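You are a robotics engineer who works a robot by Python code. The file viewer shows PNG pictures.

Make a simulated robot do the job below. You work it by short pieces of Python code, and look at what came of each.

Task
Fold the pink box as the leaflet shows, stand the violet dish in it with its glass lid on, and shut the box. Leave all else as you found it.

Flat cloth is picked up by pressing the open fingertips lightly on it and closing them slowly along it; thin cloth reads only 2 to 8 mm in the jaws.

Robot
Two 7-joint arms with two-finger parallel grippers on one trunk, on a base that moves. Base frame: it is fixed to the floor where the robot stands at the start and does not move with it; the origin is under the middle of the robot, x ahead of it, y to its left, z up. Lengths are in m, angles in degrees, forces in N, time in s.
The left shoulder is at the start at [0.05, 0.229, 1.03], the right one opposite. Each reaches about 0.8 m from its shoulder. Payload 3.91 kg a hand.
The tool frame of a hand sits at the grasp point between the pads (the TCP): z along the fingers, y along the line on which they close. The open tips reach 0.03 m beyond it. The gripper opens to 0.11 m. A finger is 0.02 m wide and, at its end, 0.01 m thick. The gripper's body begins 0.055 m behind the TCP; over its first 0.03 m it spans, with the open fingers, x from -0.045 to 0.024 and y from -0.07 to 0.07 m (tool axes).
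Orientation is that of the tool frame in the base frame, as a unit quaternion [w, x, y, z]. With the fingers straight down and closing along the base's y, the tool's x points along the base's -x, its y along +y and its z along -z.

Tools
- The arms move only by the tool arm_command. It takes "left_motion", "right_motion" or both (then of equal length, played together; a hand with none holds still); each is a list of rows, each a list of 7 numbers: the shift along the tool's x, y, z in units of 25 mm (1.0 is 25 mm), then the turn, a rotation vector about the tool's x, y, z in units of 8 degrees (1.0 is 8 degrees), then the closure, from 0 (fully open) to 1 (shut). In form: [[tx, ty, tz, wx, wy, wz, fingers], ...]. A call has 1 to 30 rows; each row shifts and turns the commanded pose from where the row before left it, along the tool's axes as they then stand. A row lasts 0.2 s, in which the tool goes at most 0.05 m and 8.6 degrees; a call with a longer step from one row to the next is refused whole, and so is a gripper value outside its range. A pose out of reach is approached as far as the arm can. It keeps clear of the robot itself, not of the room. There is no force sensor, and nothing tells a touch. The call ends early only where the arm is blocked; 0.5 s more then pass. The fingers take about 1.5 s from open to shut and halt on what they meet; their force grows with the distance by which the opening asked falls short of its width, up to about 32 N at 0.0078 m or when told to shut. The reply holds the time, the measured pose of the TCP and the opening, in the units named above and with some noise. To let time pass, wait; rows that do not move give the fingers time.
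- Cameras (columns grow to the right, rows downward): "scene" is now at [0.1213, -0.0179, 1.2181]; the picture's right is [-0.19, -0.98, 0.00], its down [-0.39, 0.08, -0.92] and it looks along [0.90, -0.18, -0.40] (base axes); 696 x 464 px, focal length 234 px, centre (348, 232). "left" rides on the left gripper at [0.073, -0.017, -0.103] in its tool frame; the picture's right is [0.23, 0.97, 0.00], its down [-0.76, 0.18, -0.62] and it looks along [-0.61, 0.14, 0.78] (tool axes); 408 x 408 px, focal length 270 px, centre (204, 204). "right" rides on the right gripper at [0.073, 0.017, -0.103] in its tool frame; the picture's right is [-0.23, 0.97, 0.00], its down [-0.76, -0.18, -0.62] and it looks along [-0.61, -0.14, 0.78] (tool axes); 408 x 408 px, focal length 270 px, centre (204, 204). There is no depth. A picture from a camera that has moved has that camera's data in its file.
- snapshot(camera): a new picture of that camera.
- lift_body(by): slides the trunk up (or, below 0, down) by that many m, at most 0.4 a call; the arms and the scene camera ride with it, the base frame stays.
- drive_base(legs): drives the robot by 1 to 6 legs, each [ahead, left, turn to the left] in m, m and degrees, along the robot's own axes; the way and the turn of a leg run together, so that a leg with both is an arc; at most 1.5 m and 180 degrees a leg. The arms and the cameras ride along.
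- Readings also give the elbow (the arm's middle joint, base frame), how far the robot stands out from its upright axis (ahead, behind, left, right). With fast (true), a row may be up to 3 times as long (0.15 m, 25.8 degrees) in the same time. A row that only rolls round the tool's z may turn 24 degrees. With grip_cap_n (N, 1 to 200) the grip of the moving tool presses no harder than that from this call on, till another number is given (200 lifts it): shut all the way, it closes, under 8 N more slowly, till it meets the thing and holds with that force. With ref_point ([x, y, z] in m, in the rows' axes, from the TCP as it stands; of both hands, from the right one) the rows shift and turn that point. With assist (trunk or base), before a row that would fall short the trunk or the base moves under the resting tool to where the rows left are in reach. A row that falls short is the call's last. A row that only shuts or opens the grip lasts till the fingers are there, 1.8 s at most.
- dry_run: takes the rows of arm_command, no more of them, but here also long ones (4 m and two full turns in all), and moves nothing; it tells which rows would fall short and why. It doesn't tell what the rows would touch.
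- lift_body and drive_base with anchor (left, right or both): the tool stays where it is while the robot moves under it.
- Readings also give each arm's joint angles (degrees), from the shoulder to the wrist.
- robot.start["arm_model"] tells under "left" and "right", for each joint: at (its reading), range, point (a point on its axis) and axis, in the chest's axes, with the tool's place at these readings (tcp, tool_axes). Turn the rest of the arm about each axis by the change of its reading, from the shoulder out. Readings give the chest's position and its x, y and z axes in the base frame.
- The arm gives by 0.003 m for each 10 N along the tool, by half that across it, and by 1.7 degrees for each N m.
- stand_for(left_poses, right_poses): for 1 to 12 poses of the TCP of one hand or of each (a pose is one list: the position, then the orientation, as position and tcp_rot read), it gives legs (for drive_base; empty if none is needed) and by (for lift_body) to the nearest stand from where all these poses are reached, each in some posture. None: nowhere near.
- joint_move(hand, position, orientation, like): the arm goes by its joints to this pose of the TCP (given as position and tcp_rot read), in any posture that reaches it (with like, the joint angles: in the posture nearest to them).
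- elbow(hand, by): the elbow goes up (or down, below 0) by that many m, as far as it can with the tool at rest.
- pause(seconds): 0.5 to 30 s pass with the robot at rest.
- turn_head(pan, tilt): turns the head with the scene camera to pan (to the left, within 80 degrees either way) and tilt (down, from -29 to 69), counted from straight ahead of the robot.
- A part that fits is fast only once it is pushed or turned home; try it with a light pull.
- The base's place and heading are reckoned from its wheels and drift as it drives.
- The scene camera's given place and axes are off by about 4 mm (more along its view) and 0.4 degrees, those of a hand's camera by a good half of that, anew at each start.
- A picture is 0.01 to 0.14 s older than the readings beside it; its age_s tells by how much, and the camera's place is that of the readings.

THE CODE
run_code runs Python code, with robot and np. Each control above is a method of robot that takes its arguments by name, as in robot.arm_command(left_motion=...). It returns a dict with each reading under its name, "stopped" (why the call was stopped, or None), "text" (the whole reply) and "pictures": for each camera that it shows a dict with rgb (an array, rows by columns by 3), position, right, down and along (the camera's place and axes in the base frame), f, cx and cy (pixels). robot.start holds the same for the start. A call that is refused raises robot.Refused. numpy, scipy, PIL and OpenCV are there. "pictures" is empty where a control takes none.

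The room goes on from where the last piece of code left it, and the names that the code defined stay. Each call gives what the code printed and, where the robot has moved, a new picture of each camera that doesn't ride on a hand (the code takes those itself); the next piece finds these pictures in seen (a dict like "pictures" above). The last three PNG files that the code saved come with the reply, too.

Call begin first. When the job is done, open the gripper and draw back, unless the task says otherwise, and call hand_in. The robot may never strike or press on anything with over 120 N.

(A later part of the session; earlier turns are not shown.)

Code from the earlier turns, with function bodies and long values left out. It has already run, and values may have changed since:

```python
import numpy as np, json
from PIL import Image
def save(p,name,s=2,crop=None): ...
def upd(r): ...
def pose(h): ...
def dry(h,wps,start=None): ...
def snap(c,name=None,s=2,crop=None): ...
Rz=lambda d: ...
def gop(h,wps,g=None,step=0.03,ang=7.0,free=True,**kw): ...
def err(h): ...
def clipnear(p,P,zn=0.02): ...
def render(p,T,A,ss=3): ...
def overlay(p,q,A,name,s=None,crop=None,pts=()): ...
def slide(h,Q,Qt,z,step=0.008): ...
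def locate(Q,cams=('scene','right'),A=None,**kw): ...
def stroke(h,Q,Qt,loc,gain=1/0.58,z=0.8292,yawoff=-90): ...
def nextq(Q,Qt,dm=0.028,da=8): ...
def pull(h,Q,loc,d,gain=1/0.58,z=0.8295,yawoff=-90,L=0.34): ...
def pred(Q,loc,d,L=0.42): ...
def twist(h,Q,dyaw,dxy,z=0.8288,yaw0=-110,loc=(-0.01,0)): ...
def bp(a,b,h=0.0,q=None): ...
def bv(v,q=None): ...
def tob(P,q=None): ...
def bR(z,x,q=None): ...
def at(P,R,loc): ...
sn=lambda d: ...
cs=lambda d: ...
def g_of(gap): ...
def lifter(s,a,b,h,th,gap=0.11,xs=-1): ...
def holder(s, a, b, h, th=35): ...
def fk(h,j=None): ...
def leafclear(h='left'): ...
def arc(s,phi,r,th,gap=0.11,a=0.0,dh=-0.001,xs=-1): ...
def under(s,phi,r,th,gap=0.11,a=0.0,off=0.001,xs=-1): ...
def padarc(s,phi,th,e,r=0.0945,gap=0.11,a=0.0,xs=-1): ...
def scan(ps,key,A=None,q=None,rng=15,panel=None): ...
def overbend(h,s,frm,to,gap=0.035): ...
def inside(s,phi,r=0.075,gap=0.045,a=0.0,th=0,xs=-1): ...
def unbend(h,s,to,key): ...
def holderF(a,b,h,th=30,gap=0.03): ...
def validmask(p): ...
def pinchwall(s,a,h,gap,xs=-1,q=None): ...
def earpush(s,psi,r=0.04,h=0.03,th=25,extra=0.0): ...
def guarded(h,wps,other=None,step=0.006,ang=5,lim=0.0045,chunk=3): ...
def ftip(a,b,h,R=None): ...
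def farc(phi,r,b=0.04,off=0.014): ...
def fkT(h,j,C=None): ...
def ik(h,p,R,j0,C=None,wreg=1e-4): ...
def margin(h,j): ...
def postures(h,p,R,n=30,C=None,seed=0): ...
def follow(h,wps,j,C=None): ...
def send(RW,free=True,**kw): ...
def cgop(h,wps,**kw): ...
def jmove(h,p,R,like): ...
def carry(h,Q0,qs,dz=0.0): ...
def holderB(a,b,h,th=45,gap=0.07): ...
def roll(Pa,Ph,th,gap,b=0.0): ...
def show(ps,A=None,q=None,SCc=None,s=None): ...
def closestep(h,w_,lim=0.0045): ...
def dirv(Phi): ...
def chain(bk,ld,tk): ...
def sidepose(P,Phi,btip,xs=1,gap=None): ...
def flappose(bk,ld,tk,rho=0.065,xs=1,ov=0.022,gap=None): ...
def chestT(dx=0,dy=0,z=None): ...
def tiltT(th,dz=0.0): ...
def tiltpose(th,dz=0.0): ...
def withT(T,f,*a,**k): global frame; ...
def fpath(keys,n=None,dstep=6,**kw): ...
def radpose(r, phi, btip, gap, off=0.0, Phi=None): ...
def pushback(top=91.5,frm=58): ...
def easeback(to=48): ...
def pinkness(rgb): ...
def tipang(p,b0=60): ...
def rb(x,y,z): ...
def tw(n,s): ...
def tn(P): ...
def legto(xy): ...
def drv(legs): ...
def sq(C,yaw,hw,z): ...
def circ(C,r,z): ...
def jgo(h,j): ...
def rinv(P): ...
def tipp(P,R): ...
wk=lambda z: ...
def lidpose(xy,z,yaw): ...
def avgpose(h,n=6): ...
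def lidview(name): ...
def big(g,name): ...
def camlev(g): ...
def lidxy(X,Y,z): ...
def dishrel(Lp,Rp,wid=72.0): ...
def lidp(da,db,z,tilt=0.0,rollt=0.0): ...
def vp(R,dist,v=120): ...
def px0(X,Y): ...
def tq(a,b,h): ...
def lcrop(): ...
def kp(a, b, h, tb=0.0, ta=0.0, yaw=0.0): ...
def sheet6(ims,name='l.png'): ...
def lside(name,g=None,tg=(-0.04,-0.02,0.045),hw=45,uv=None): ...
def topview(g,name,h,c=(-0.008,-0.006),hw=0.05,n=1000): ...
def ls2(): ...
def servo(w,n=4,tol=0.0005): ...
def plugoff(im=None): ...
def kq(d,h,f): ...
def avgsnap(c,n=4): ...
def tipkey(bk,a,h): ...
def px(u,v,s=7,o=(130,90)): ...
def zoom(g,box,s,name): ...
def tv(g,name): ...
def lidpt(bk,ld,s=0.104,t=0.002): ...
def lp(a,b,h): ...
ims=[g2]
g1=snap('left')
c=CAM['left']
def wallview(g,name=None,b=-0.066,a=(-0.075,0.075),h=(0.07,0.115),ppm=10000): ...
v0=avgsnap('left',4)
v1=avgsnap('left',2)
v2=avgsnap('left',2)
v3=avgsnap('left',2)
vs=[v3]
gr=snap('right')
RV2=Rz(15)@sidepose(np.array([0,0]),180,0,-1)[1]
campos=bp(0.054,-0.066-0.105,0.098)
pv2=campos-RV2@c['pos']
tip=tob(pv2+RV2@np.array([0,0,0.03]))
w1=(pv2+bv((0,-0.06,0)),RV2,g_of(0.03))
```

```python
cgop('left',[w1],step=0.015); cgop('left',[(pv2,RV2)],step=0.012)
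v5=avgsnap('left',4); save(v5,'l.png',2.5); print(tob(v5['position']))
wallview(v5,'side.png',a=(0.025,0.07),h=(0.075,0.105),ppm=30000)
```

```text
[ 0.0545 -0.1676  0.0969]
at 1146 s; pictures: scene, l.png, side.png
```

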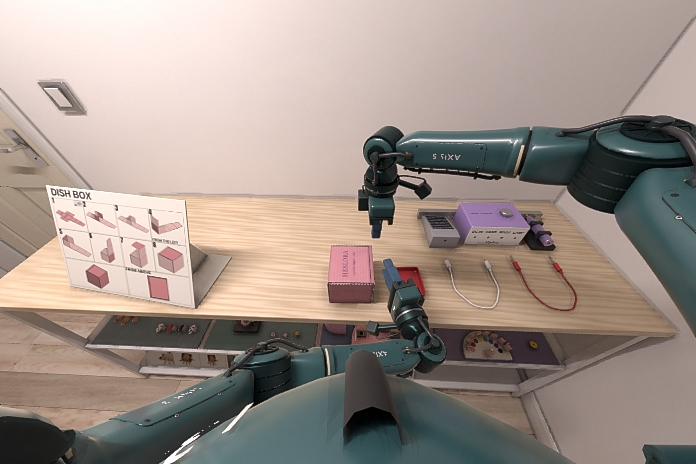

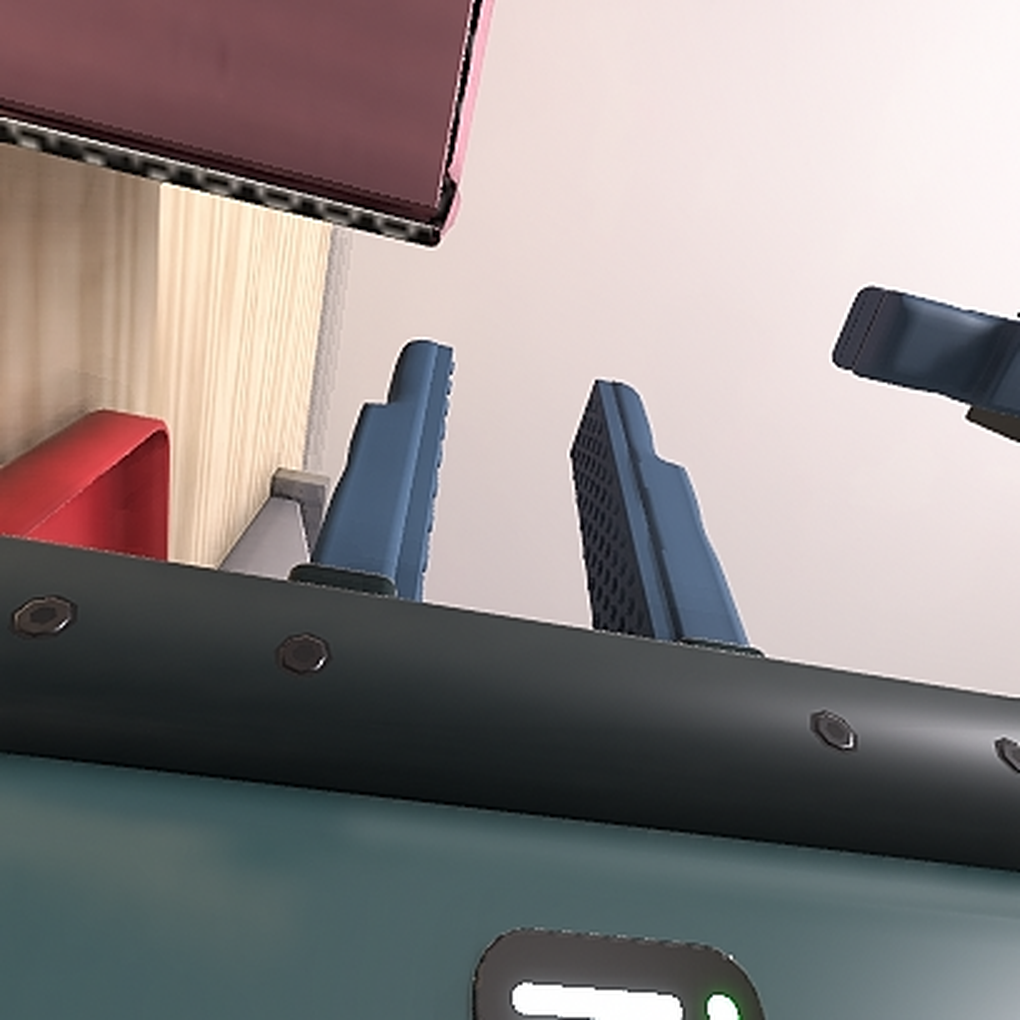

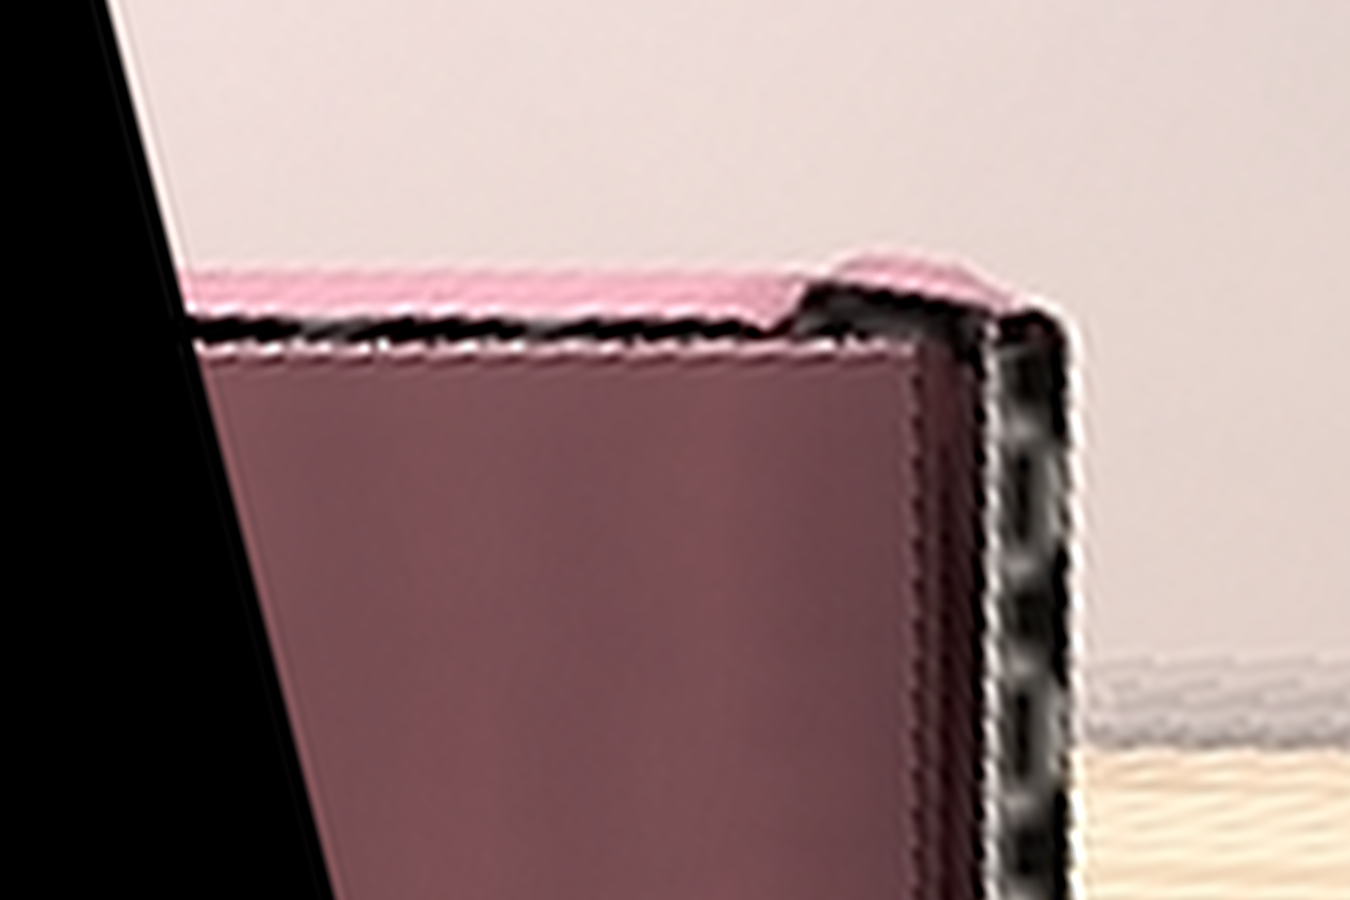

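```python
vs=[v5]
cgop('right',[tq(0.055,0.0,0.13),tq(0.055,0.0,0.102)],step=0.012)
for h in (0.098,0.096,0.094,0.0925,0.091):
    gop('right',[tq(0.055,0.0,h)],step=0.0015,free=False)
    e=err('right'); print(h,e,np.round(tob(pose('right')[0])[2]-0.03,4))
    if h==0.098: vs.append(avgsnap('left',2))
    if e[0][2]>2.5: break
vs.append(avgsnap('left',3))
Image.fromarray(np.vstack([wallview(v,a=(0.03,0.07),h=(0.088,0.102),ppm=30000) for v in vs])).save('side.png')
```

```text
0.098 (array([-0.7, -0.5, -0.4]), array([-0.1,  0.1, -0. ])) 0.0976
0.096 (array([-0.5,  0.3,  0.4]), array([-0. ,  0.2, -0. ])) 0.0964
0.094 (array([-0.6,  0.3,  2.2]), array([ 0., -0., -0.])) 0.0962
0.0925 (array([-0.6,  0.2,  3.7]), array([ 0.2,  0. , -0. ])) 0.0962
at 1151 s; pictures: scene, side.png
```

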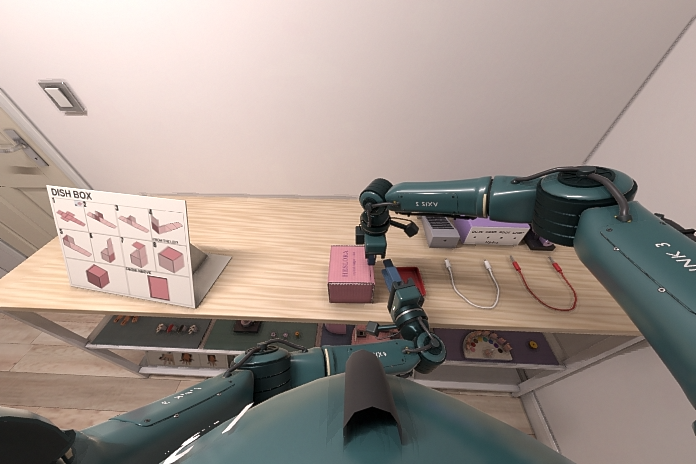

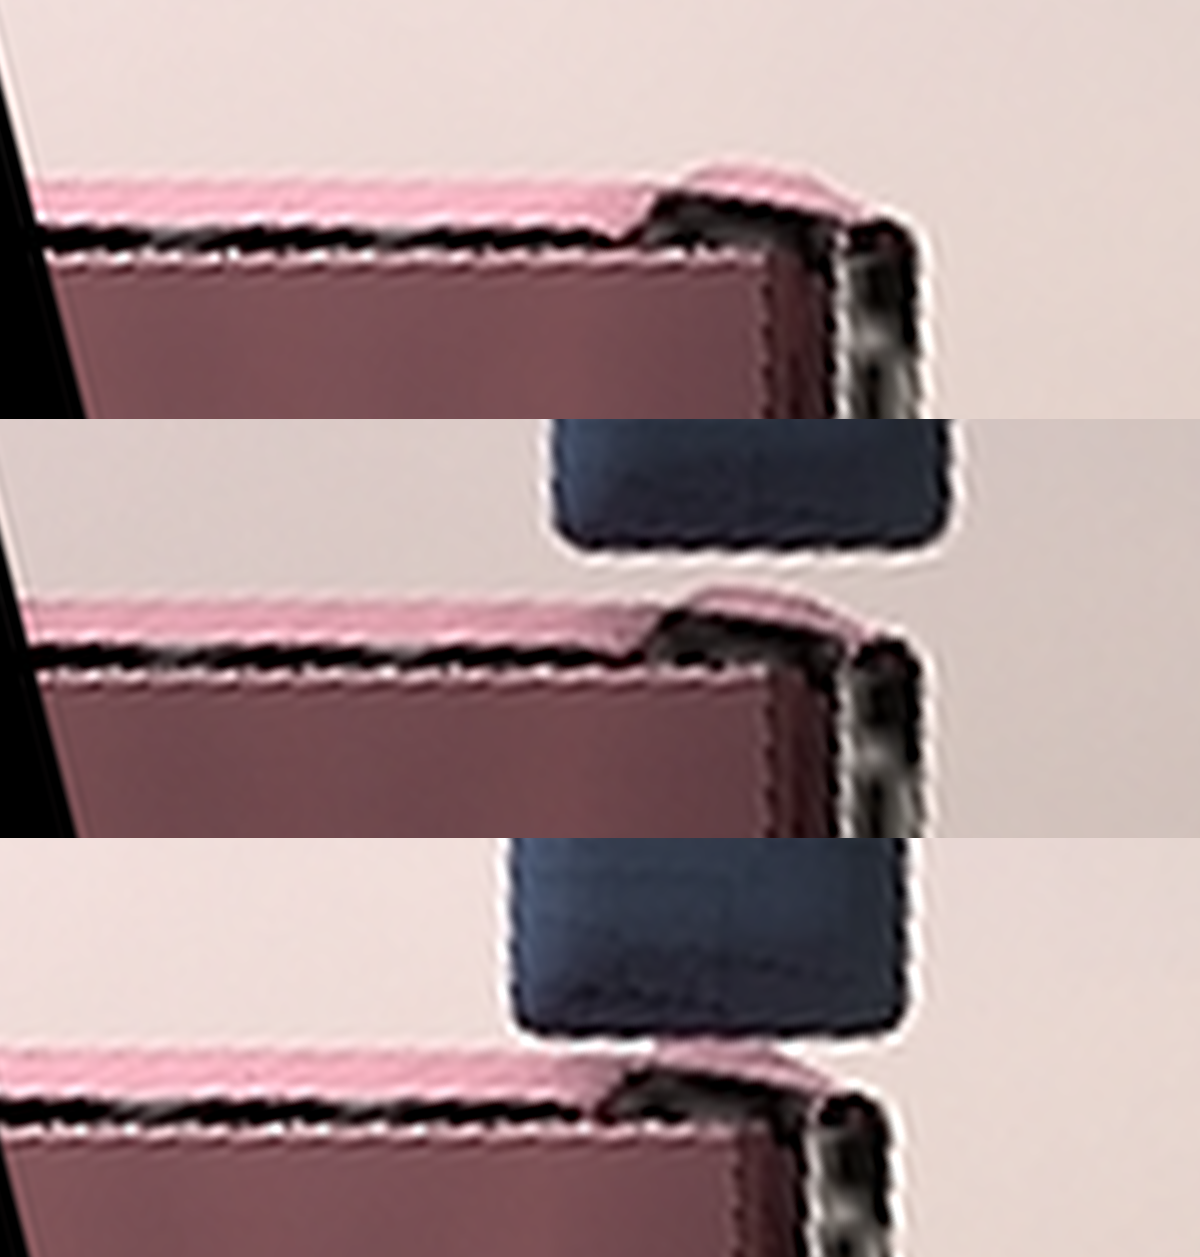

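```python
gop('right',[tq(0.055,0.0,0.100)],step=0.0015,free=False)
gop('right',[tq(0.055,0.0,0.15)],step=0.012,free=False)
# list stored pictures
L=[]
for k,v in list(globals().items()):
    if isinstance(v,dict) and 'rgb' in v and 'position' in v: L.append((k,v))
    elif isinstance(v,(list,tuple)) and len(v) and all(isinstance(x,dict) and 'rgb' in x for x in v):
        for i,x in enumerate(v): L.append((f'{k}[{i}]',x))
print(len(L),[ (k,v.get('cam')) for k,v in L])
from PIL import ImageDraw
th=[]
for k,v in L:
    im=Image.fromarray(v['rgb'].astype(np.uint8)).resize((190,190)); ImageDraw.Draw(im).text((3,175),k,fill=(255,255,0)); th.append(np.array(im))
while len(th)%9: th.append(th[-1]*0)
Image.fromarray(np.vstack([np.hstack(th[i:i+9]) for i in range(0,len(th),9)])).save('sheet2.png')
```

```text
176 [('P0', None), ('P1', None), ('P2', None), ('P3', None), ('P4', None), ('H1', None), ('VIEWS[0]', 'right'), ('VIEWS[1]', 'scene'), ('VIEWS[2]', 'right'), ('VIEWS[3]', 'scene'), ('VIEWS[4]', 'right'), ('VIEWS[5]', 'scene'), ('VIEWS[6]', 'right'), ('VIEWS[7]', 'scene'), ('VIEWS[8]', 'right'), ('VIEWS[9]', 'scene'), ('VIEWS[10]', 'right'), ('VIEWS[11]', 'scene'), ('VIEWS[12]', 'right'), ('VIEWS[13]', 'scene'), ('VIEWS[14]', 'right'), ('VIEWS[15]', 'scene'), ('VIEWS[16]', 'right'), ('VIEWS[17]', 'scene'), ('VIEWS[18]', 'scene'), ('VIEWS[19]', 'scene'), ('VIEWS[20]', 'left'), ('VIEWS[21]', 'scene'), ('VIEWS[22]', 'left'), ('VIEWS[23]', 'scene'), ('VIEWS[24]', 'left'), ('VIEWS[25]', 'scene'), ('VIEWS[26]', 'left'), ('VIEWS[27]', 'scene'), ('VIEWS[28]', 'left'), ('VIEWS[29]', 'scene'), ('VIEWS[30]', 'left'), ('VIEWS[31]', 'scene'), ('VIEWS[32]', 'left'), ('VIEWS[33]', 'scene'), ('VIEWS[34]', 'left'), ('VIEWS[35]', 'scene'), ('VIEWS[36]', 'left'), ('VIEWS[37]', 'scene'), ('ims[0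]', 'left'), ('ims[1]', 'left'), ('ims[2]', 'left'), ('ims[3]', 'left'), ('ims[4]', 'left'), ('ims[5]', 'left'), ('HV[0]', 'right'), ('HV[1]', 'right'), ('HV[2]', 'right'), ('HV[3]', 'right'), ('HV[4]', 'right'), ('HV[5]', 'right'), ('HV[6]', 'right'), ('HV[7]', 'right'), ('HV[8]', 'right'), ('HV[9]', 'left'), ('HV[10]', 'left'), ('HV[11]', 'left'), ('HV[12]', 'left'), ('HV[13]', 'left'), ('HV[14]', 'left'), ('HV[15]', 'left'), ('HV[16]', 'left'), ('HV[17]', 'left'), ('SV[0]', 'scene'), ('SV[1]', 'scene'), ('SV[2]', 'scene'), ('SV[3]', 'scene'), ('SV[4]', 'scene'), ('SV[5]', 'scene'), ('SV[6]', 'scene'), ('SV[7]', 'scene'), ('SV[8]', 'scene'), ('SV[9]', 'scene'), ('SV[10]', 'scene'), ('SV[11]', 'scene'), ('SV[12]', 'scene'), ('SV[13]', 'scene'), ('SV[14]', 'scene'), ('SV[15]', 'scene'), ('SV[16]', 'scene'), ('SV[17]', 'scene'), ('SV[18]', 'scene'), ('SV[19]', 'scene'), ('P5', 'scene'), ('v0', 'left'), ('s', 'scene'), ('ps[0]', 'scene'), ('ps[1]', 'left'), ('shots[0]', 'right'), ('shots[1]', 'right'), ('shots[2]', 'right'), ('m1', 'right'), ('m2', 'right'), ('p2', 'left'), ('ps2[0]', 'scene'), ('ps2[1]', 'left'), ('pr', 'right'), ('pr2', 'right'), ('d1', 'right'), ('d2', 'right'), ('d3', 'right'), ('d4', 'right'), ('d5', 'right'), ('d6', 'right'), ('da', 'right'), ('db', 'right'), ('g1', 'left'), ('g2', 'left'), ('g3', 'right'), ('g4', 'right'), ('g5', 'right'), ('g6', 'right'), ('g7', 'right'), ('g8', 'right'), ('g9', 'right'), ('ga', 'right'), ('gb', 'right'), ('gc', 'right'), ('gl', 'left'), ('gd', 'right'), ('gref', 'right'), ('lc', 'left'), ('h1', 'right'), ('h2', 'right'), ('h3', 'right'), ('h4', 'right'), ('h5', 'right'), ('h6', 'right'), ('h7', 'right'), ('h8', 'right'), ('V[0]', 'right'), ('V[1]', 'right'), ('V[2]', 'right'), ('g', 'left'), ('r0', 'right'), ('r1',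 'right'), ('k8', 'right'), ('k9', 'right'), ('ka', 'right'), ('kb', 'right'), ('gs[0]', 'left'), ('gs[1]', 'left'), ('gs[2]', 'left'), ('gs[3]', 'left'), ('gs[4]', 'left'), ('gs[5]', 'left'), ('m0', 'right'), ('kc', 'right'), ('kd', 'right'), ('n1', 'right'), ('n2', 'right'), ('n3', 'right'), ('n4', 'right'), ('n5', 'right'), ('n6', 'right'), ('n7', 'right'), ('n8', 'right'), ('n9', 'right'), ('n10', 'right'), ('n11', 'right'), ('l0', 'left'), ('gr', 'right'), ('la', 'left'), ('lb', 'left'), ('v1', 'left'), ('v2', 'left'), ('v3', 'left'), ('vs[0]', 'left'), ('vs[1]', 'left'), ('vs[2]', 'left'), ('v5', 'left')]
at 1154 s; pictures: scene
```

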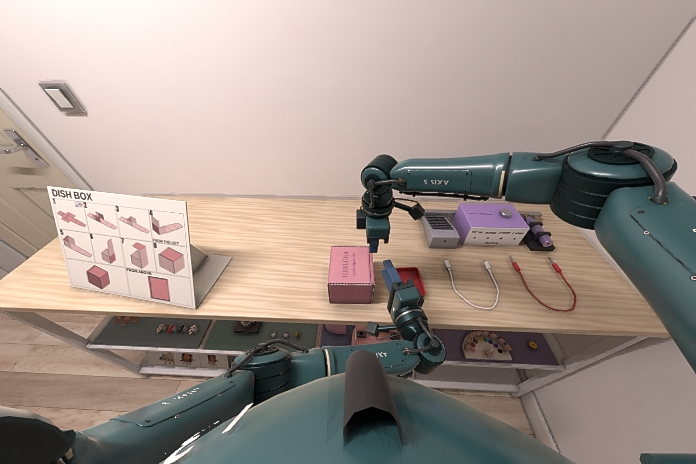

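View /workdir/runs/start0/sheet.png

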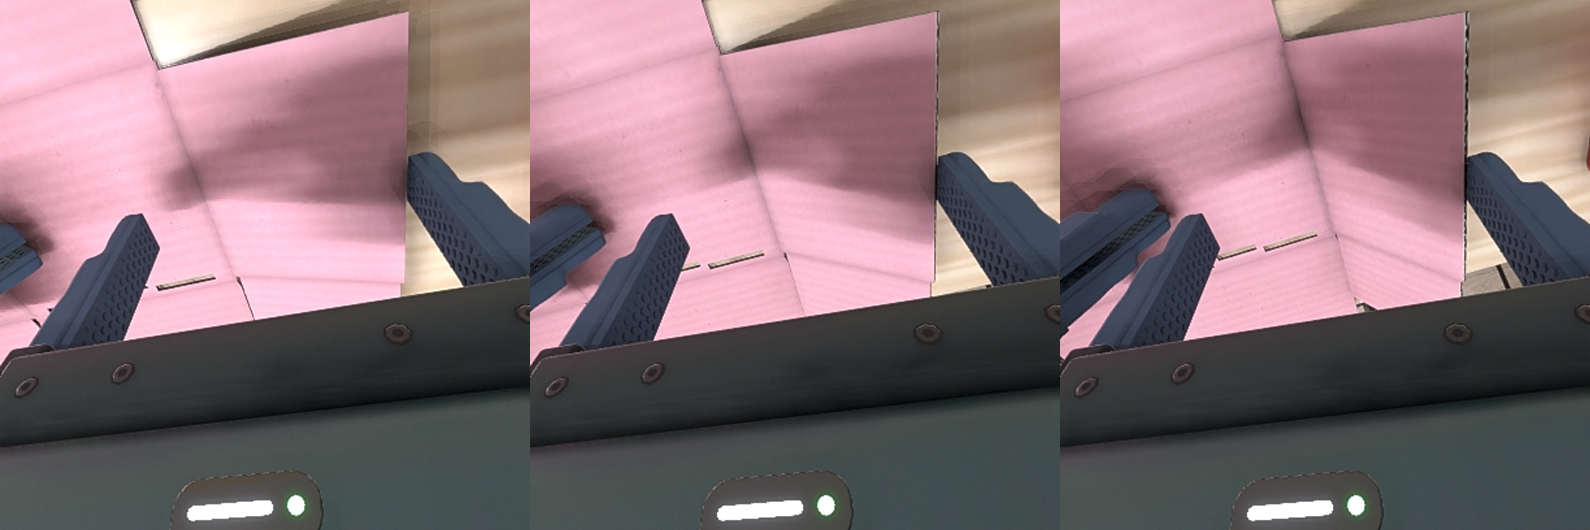

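View /workdir/runs/start0/m.png

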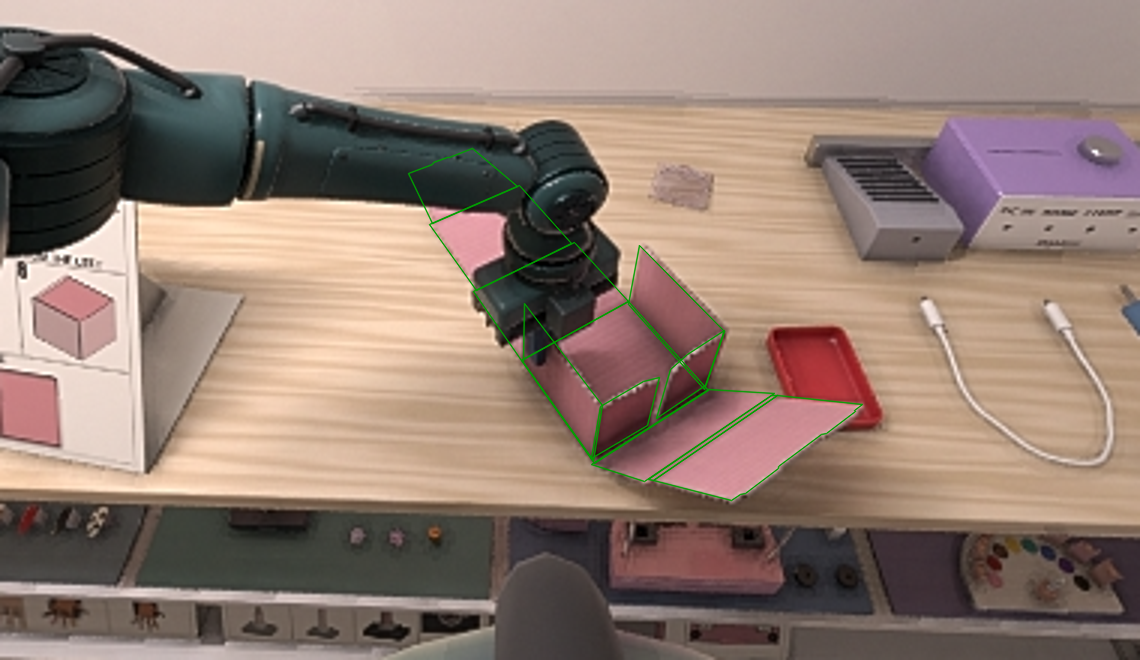

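View /workdir/runs/start0/c.png

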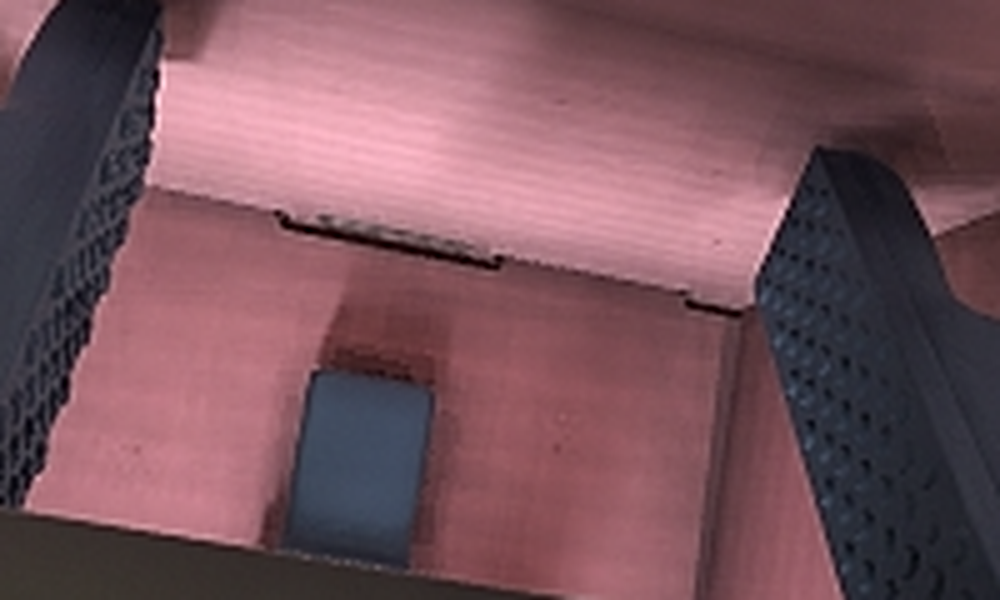

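View /workdir/runs/start0/a.png

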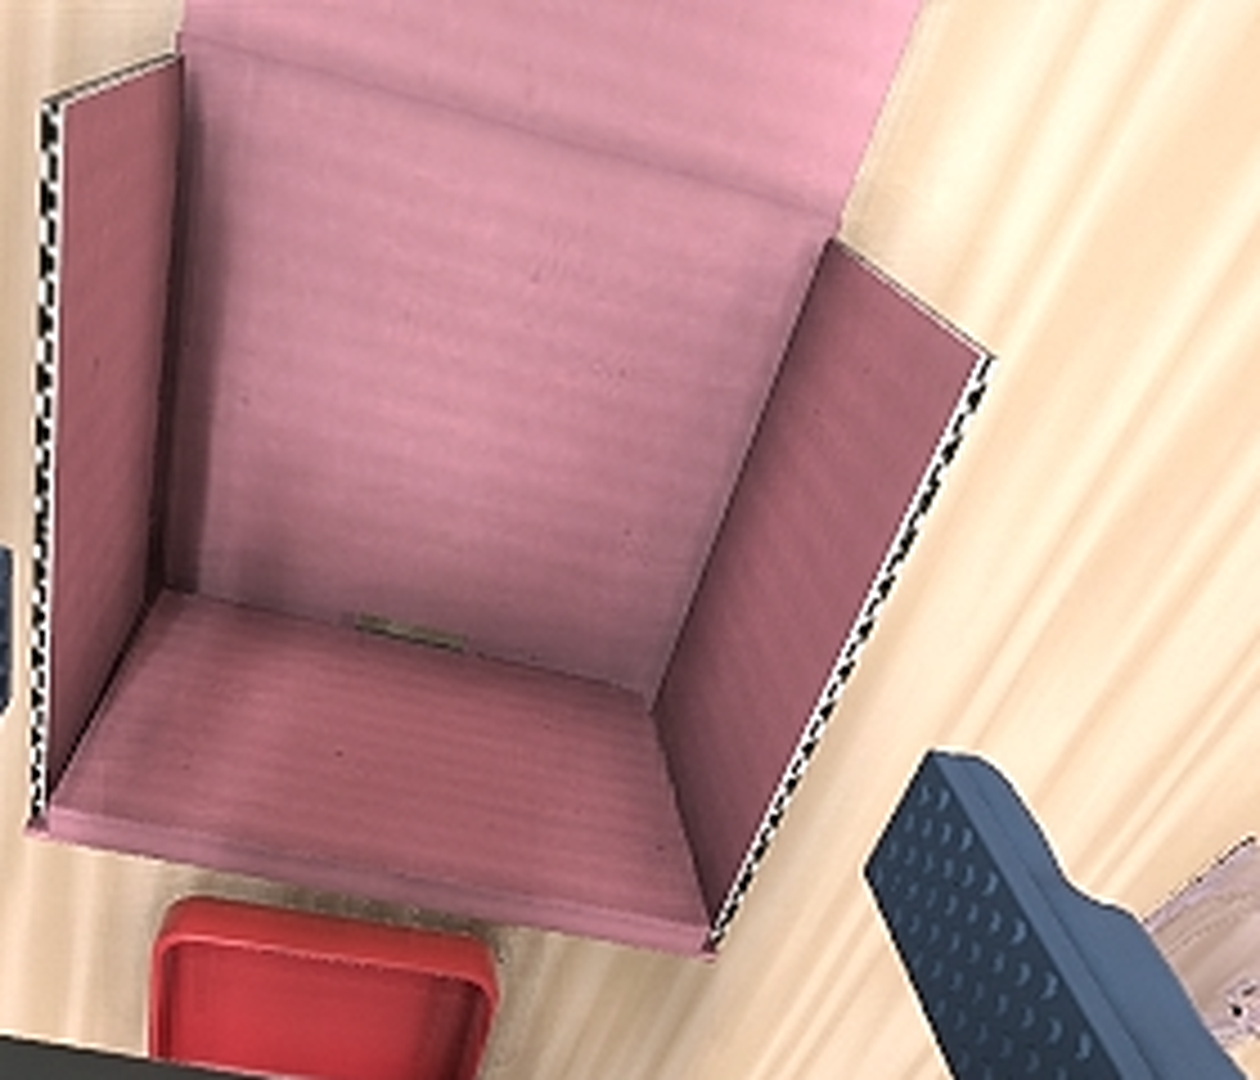

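View /workdir/runs/start0/b.png

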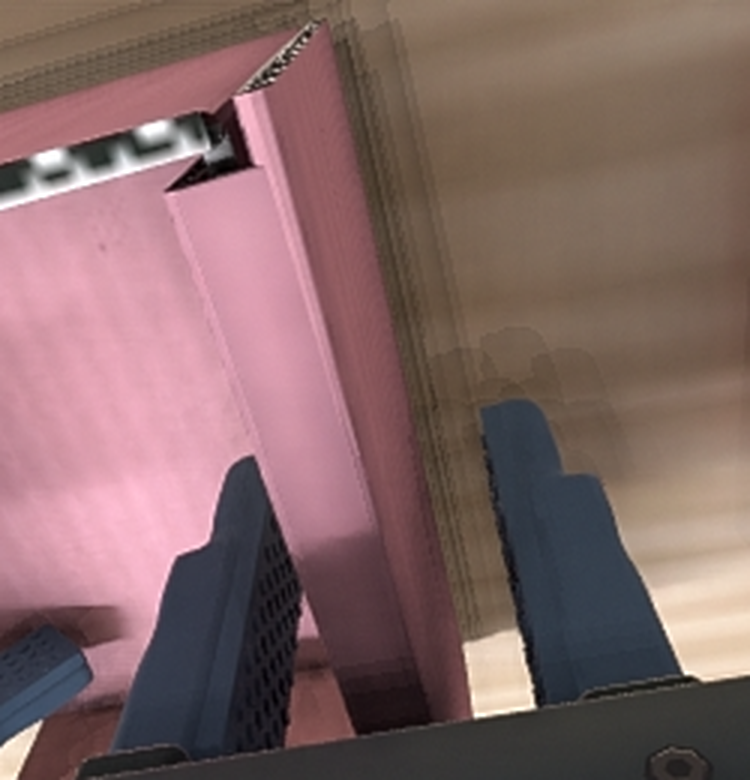

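```python
sel=[(k,v) for k,v in L if k in ('shots[0]','shots[1]','shots[2]','m1','m2','p2','ps2[1]','pr','pr2','d1','d6','da','db','g3','g4','g5','g6','g7','g8','g9','ga','gb','gc','gl','gd','gref','h1','h4','h8','V[0]','V[1]','V[2]','r0','r1','k8')]
th=[]
for k,v in sel:
    im=Image.fromarray(v['rgb'].astype(np.uint8)[:290]).resize((260,185)); ImageDraw.Draw(im).text((3,170),k,fill=(255,255,0)); th.append(np.array(im))
while len(th)%6: th.append(th[-1]*0)
Image.fromarray(np.vstack([np.hstack(th[i:i+6]) for i in range(0,len(th),6)])).save('l.png')
# lid height before and after the dwell (same camera pose)
Image.fromarray(np.vstack([x['rgb'][110:220,300:408] for x in (ims[-1],g1)])).resize((648,1320),Image.LANCZOS).save('s.png')
```

```text
at 1154 s; pictures: l.png, s.png
```

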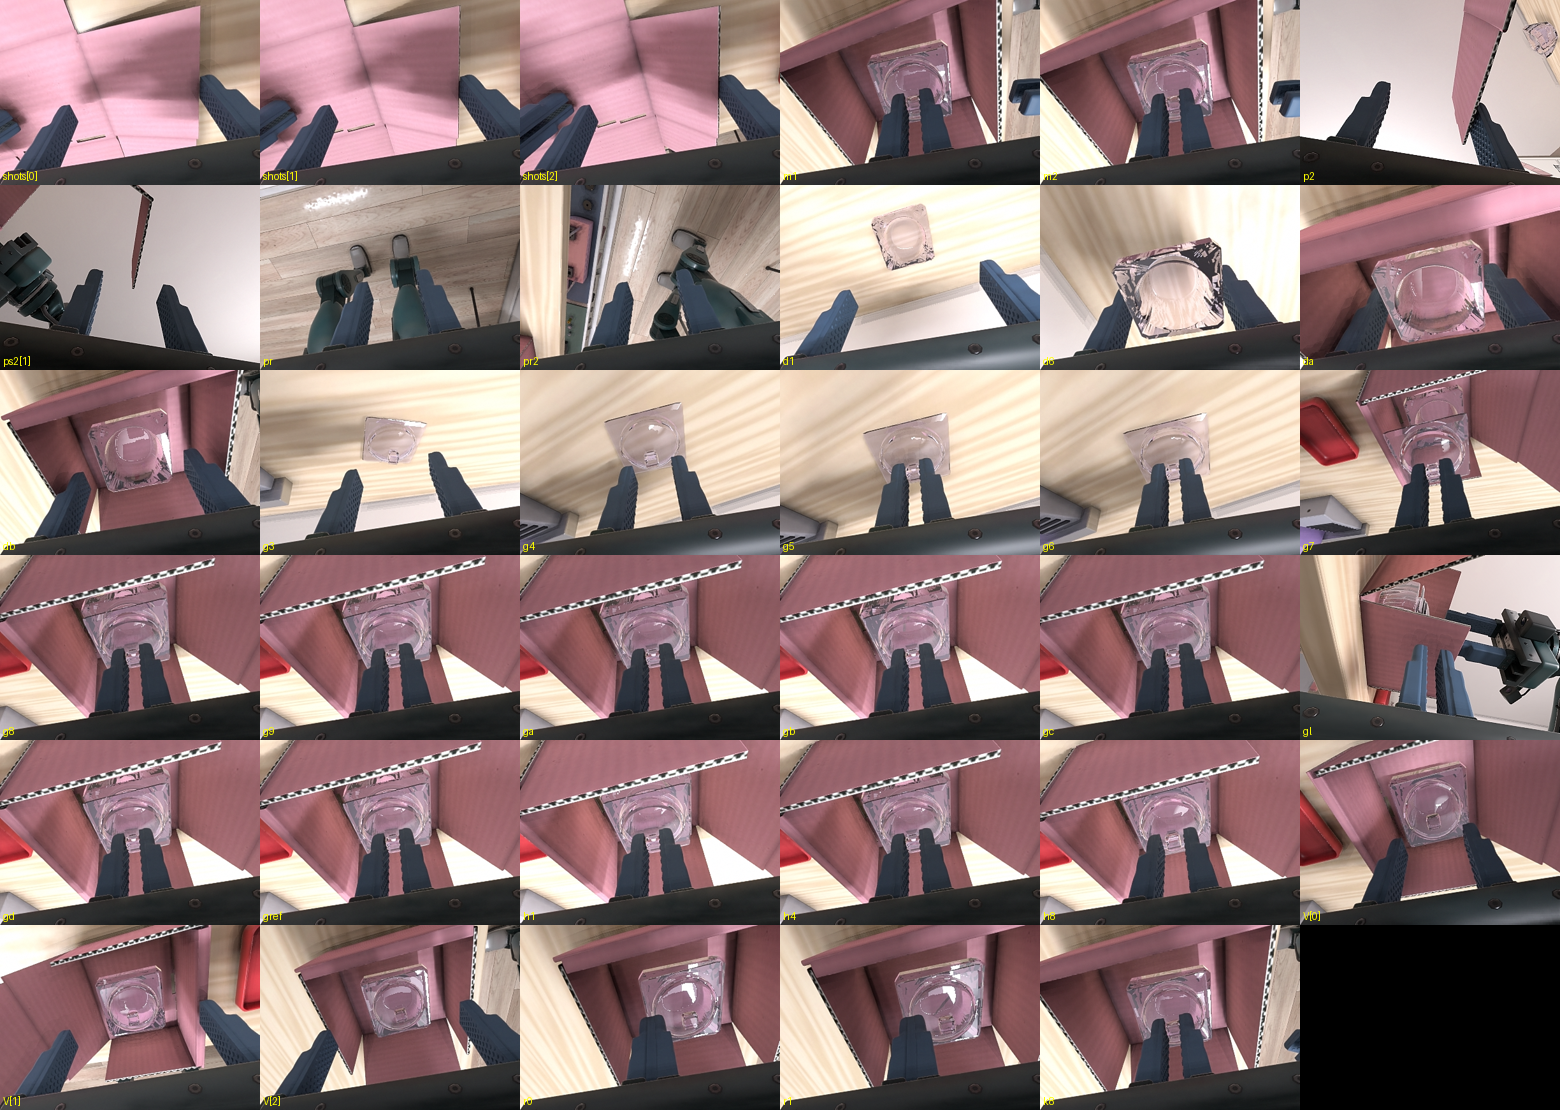

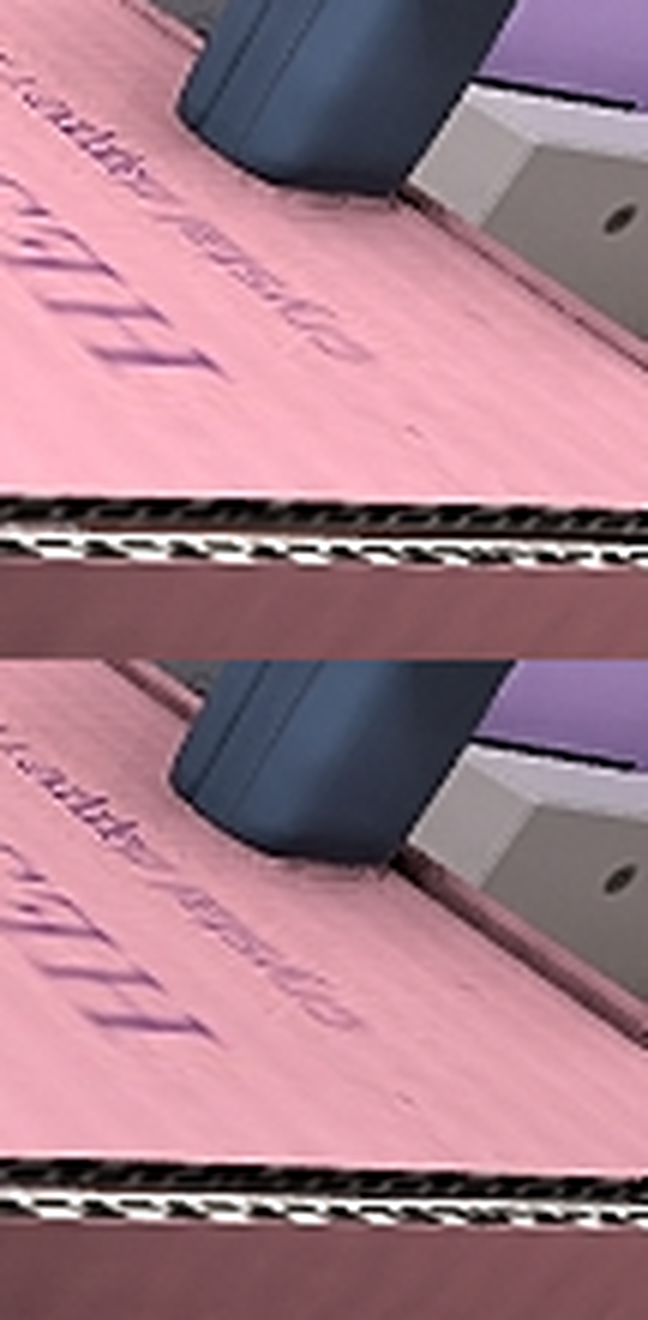

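```python
vs=[avgsnap('left',2)]
cgop('right',[tq(0.054,0.0,0.102)],step=0.012)
for h in (0.097,0.094,0.0925):
    gop('right',[tq(0.054,0.0,h)],step=0.0015,free=False)
    e=err('right'); print(h,e,np.round(tob(pose('right')[0])[2]-0.03,4))
    if e[0][2]>2.8: break
for t in (5,10,15,30):
    upd(robot.pause(seconds=t)); print(t,err('right'),np.round(tob(pose('right')[0])[2]-0.03,4))
    if t in(5,30): vs.append(avgsnap('left',2))
Image.fromarray(np.vstack([wallview(v,a=(0.03,0.07),h=(0.088,0.102),ppm=30000) for v in vs])).save('side.png')
```

```text
0.097 (array([-0.9,  0.5,  0.4]), array([-0.1,  0.2,  0.1])) 0.0974
0.094 (array([-0.7, -0.5,  3.7]), array([-0. ,  0.2,  0.1])) 0.0977
5 (array([-0.6, -0.5,  3.6]), array([-0.1,  0.1,  0.1])) 0.0976
10 (array([-0.5, -0.4,  3.6]), array([-0.1,  0.1,  0.1])) 0.0976
15 (array([-0.4, -0.4,  3.6]), array([-0.1,  0.1,  0.1])) 0.0976
30 (array([-0.3, -0.3,  3.6]), array([ 0., -0., -0.])) 0.0976
at 1217 s; pictures: scene, side.png
```

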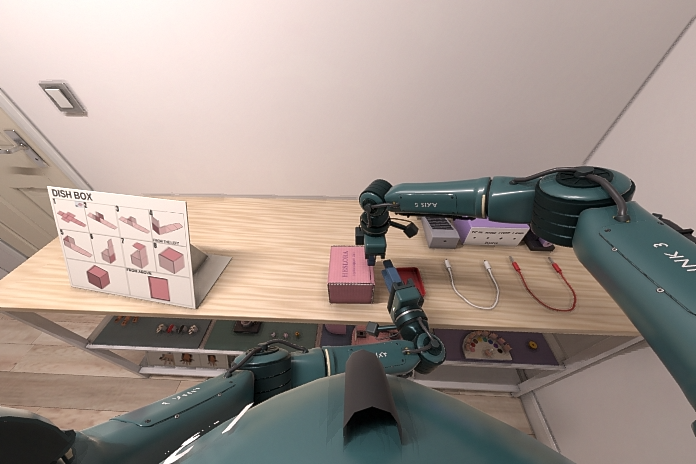

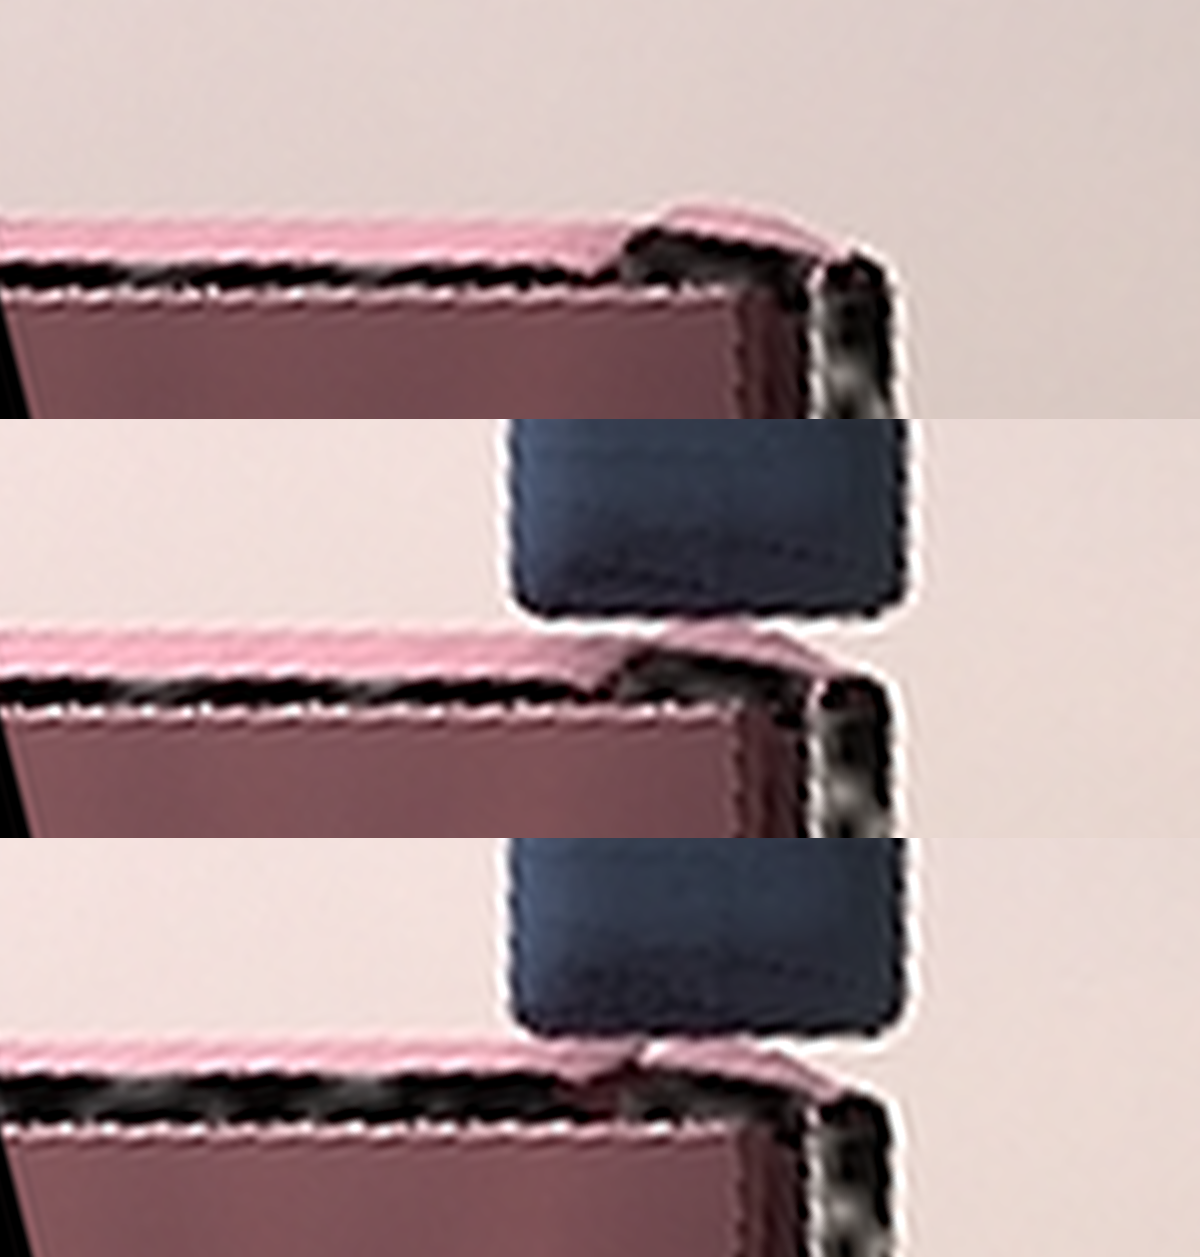

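```python
import datetime
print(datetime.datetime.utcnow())
gop('right',[tq(0.054,0.0,0.100)],step=0.0015,free=False)
gop('right',[tq(0.054,0.0,0.125)],step=0.012,free=False)
vs=[avgsnap('left',2)]
for t in (15,15,30):
    upd(robot.pause(seconds=t)); vs.append(avgsnap('left',2))
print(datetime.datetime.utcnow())
Image.fromarray(np.vstack([wallview(v,a=(0.03,0.07),h=(0.090,0.102),ppm=30000) for v in vs])).save('side.png')
gr=snap('right'); save(gr,'r.png',3,(0,0,408,300))
```

```text
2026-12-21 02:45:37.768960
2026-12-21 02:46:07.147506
at 1279 s; pictures: scene, side.png, r.png
```

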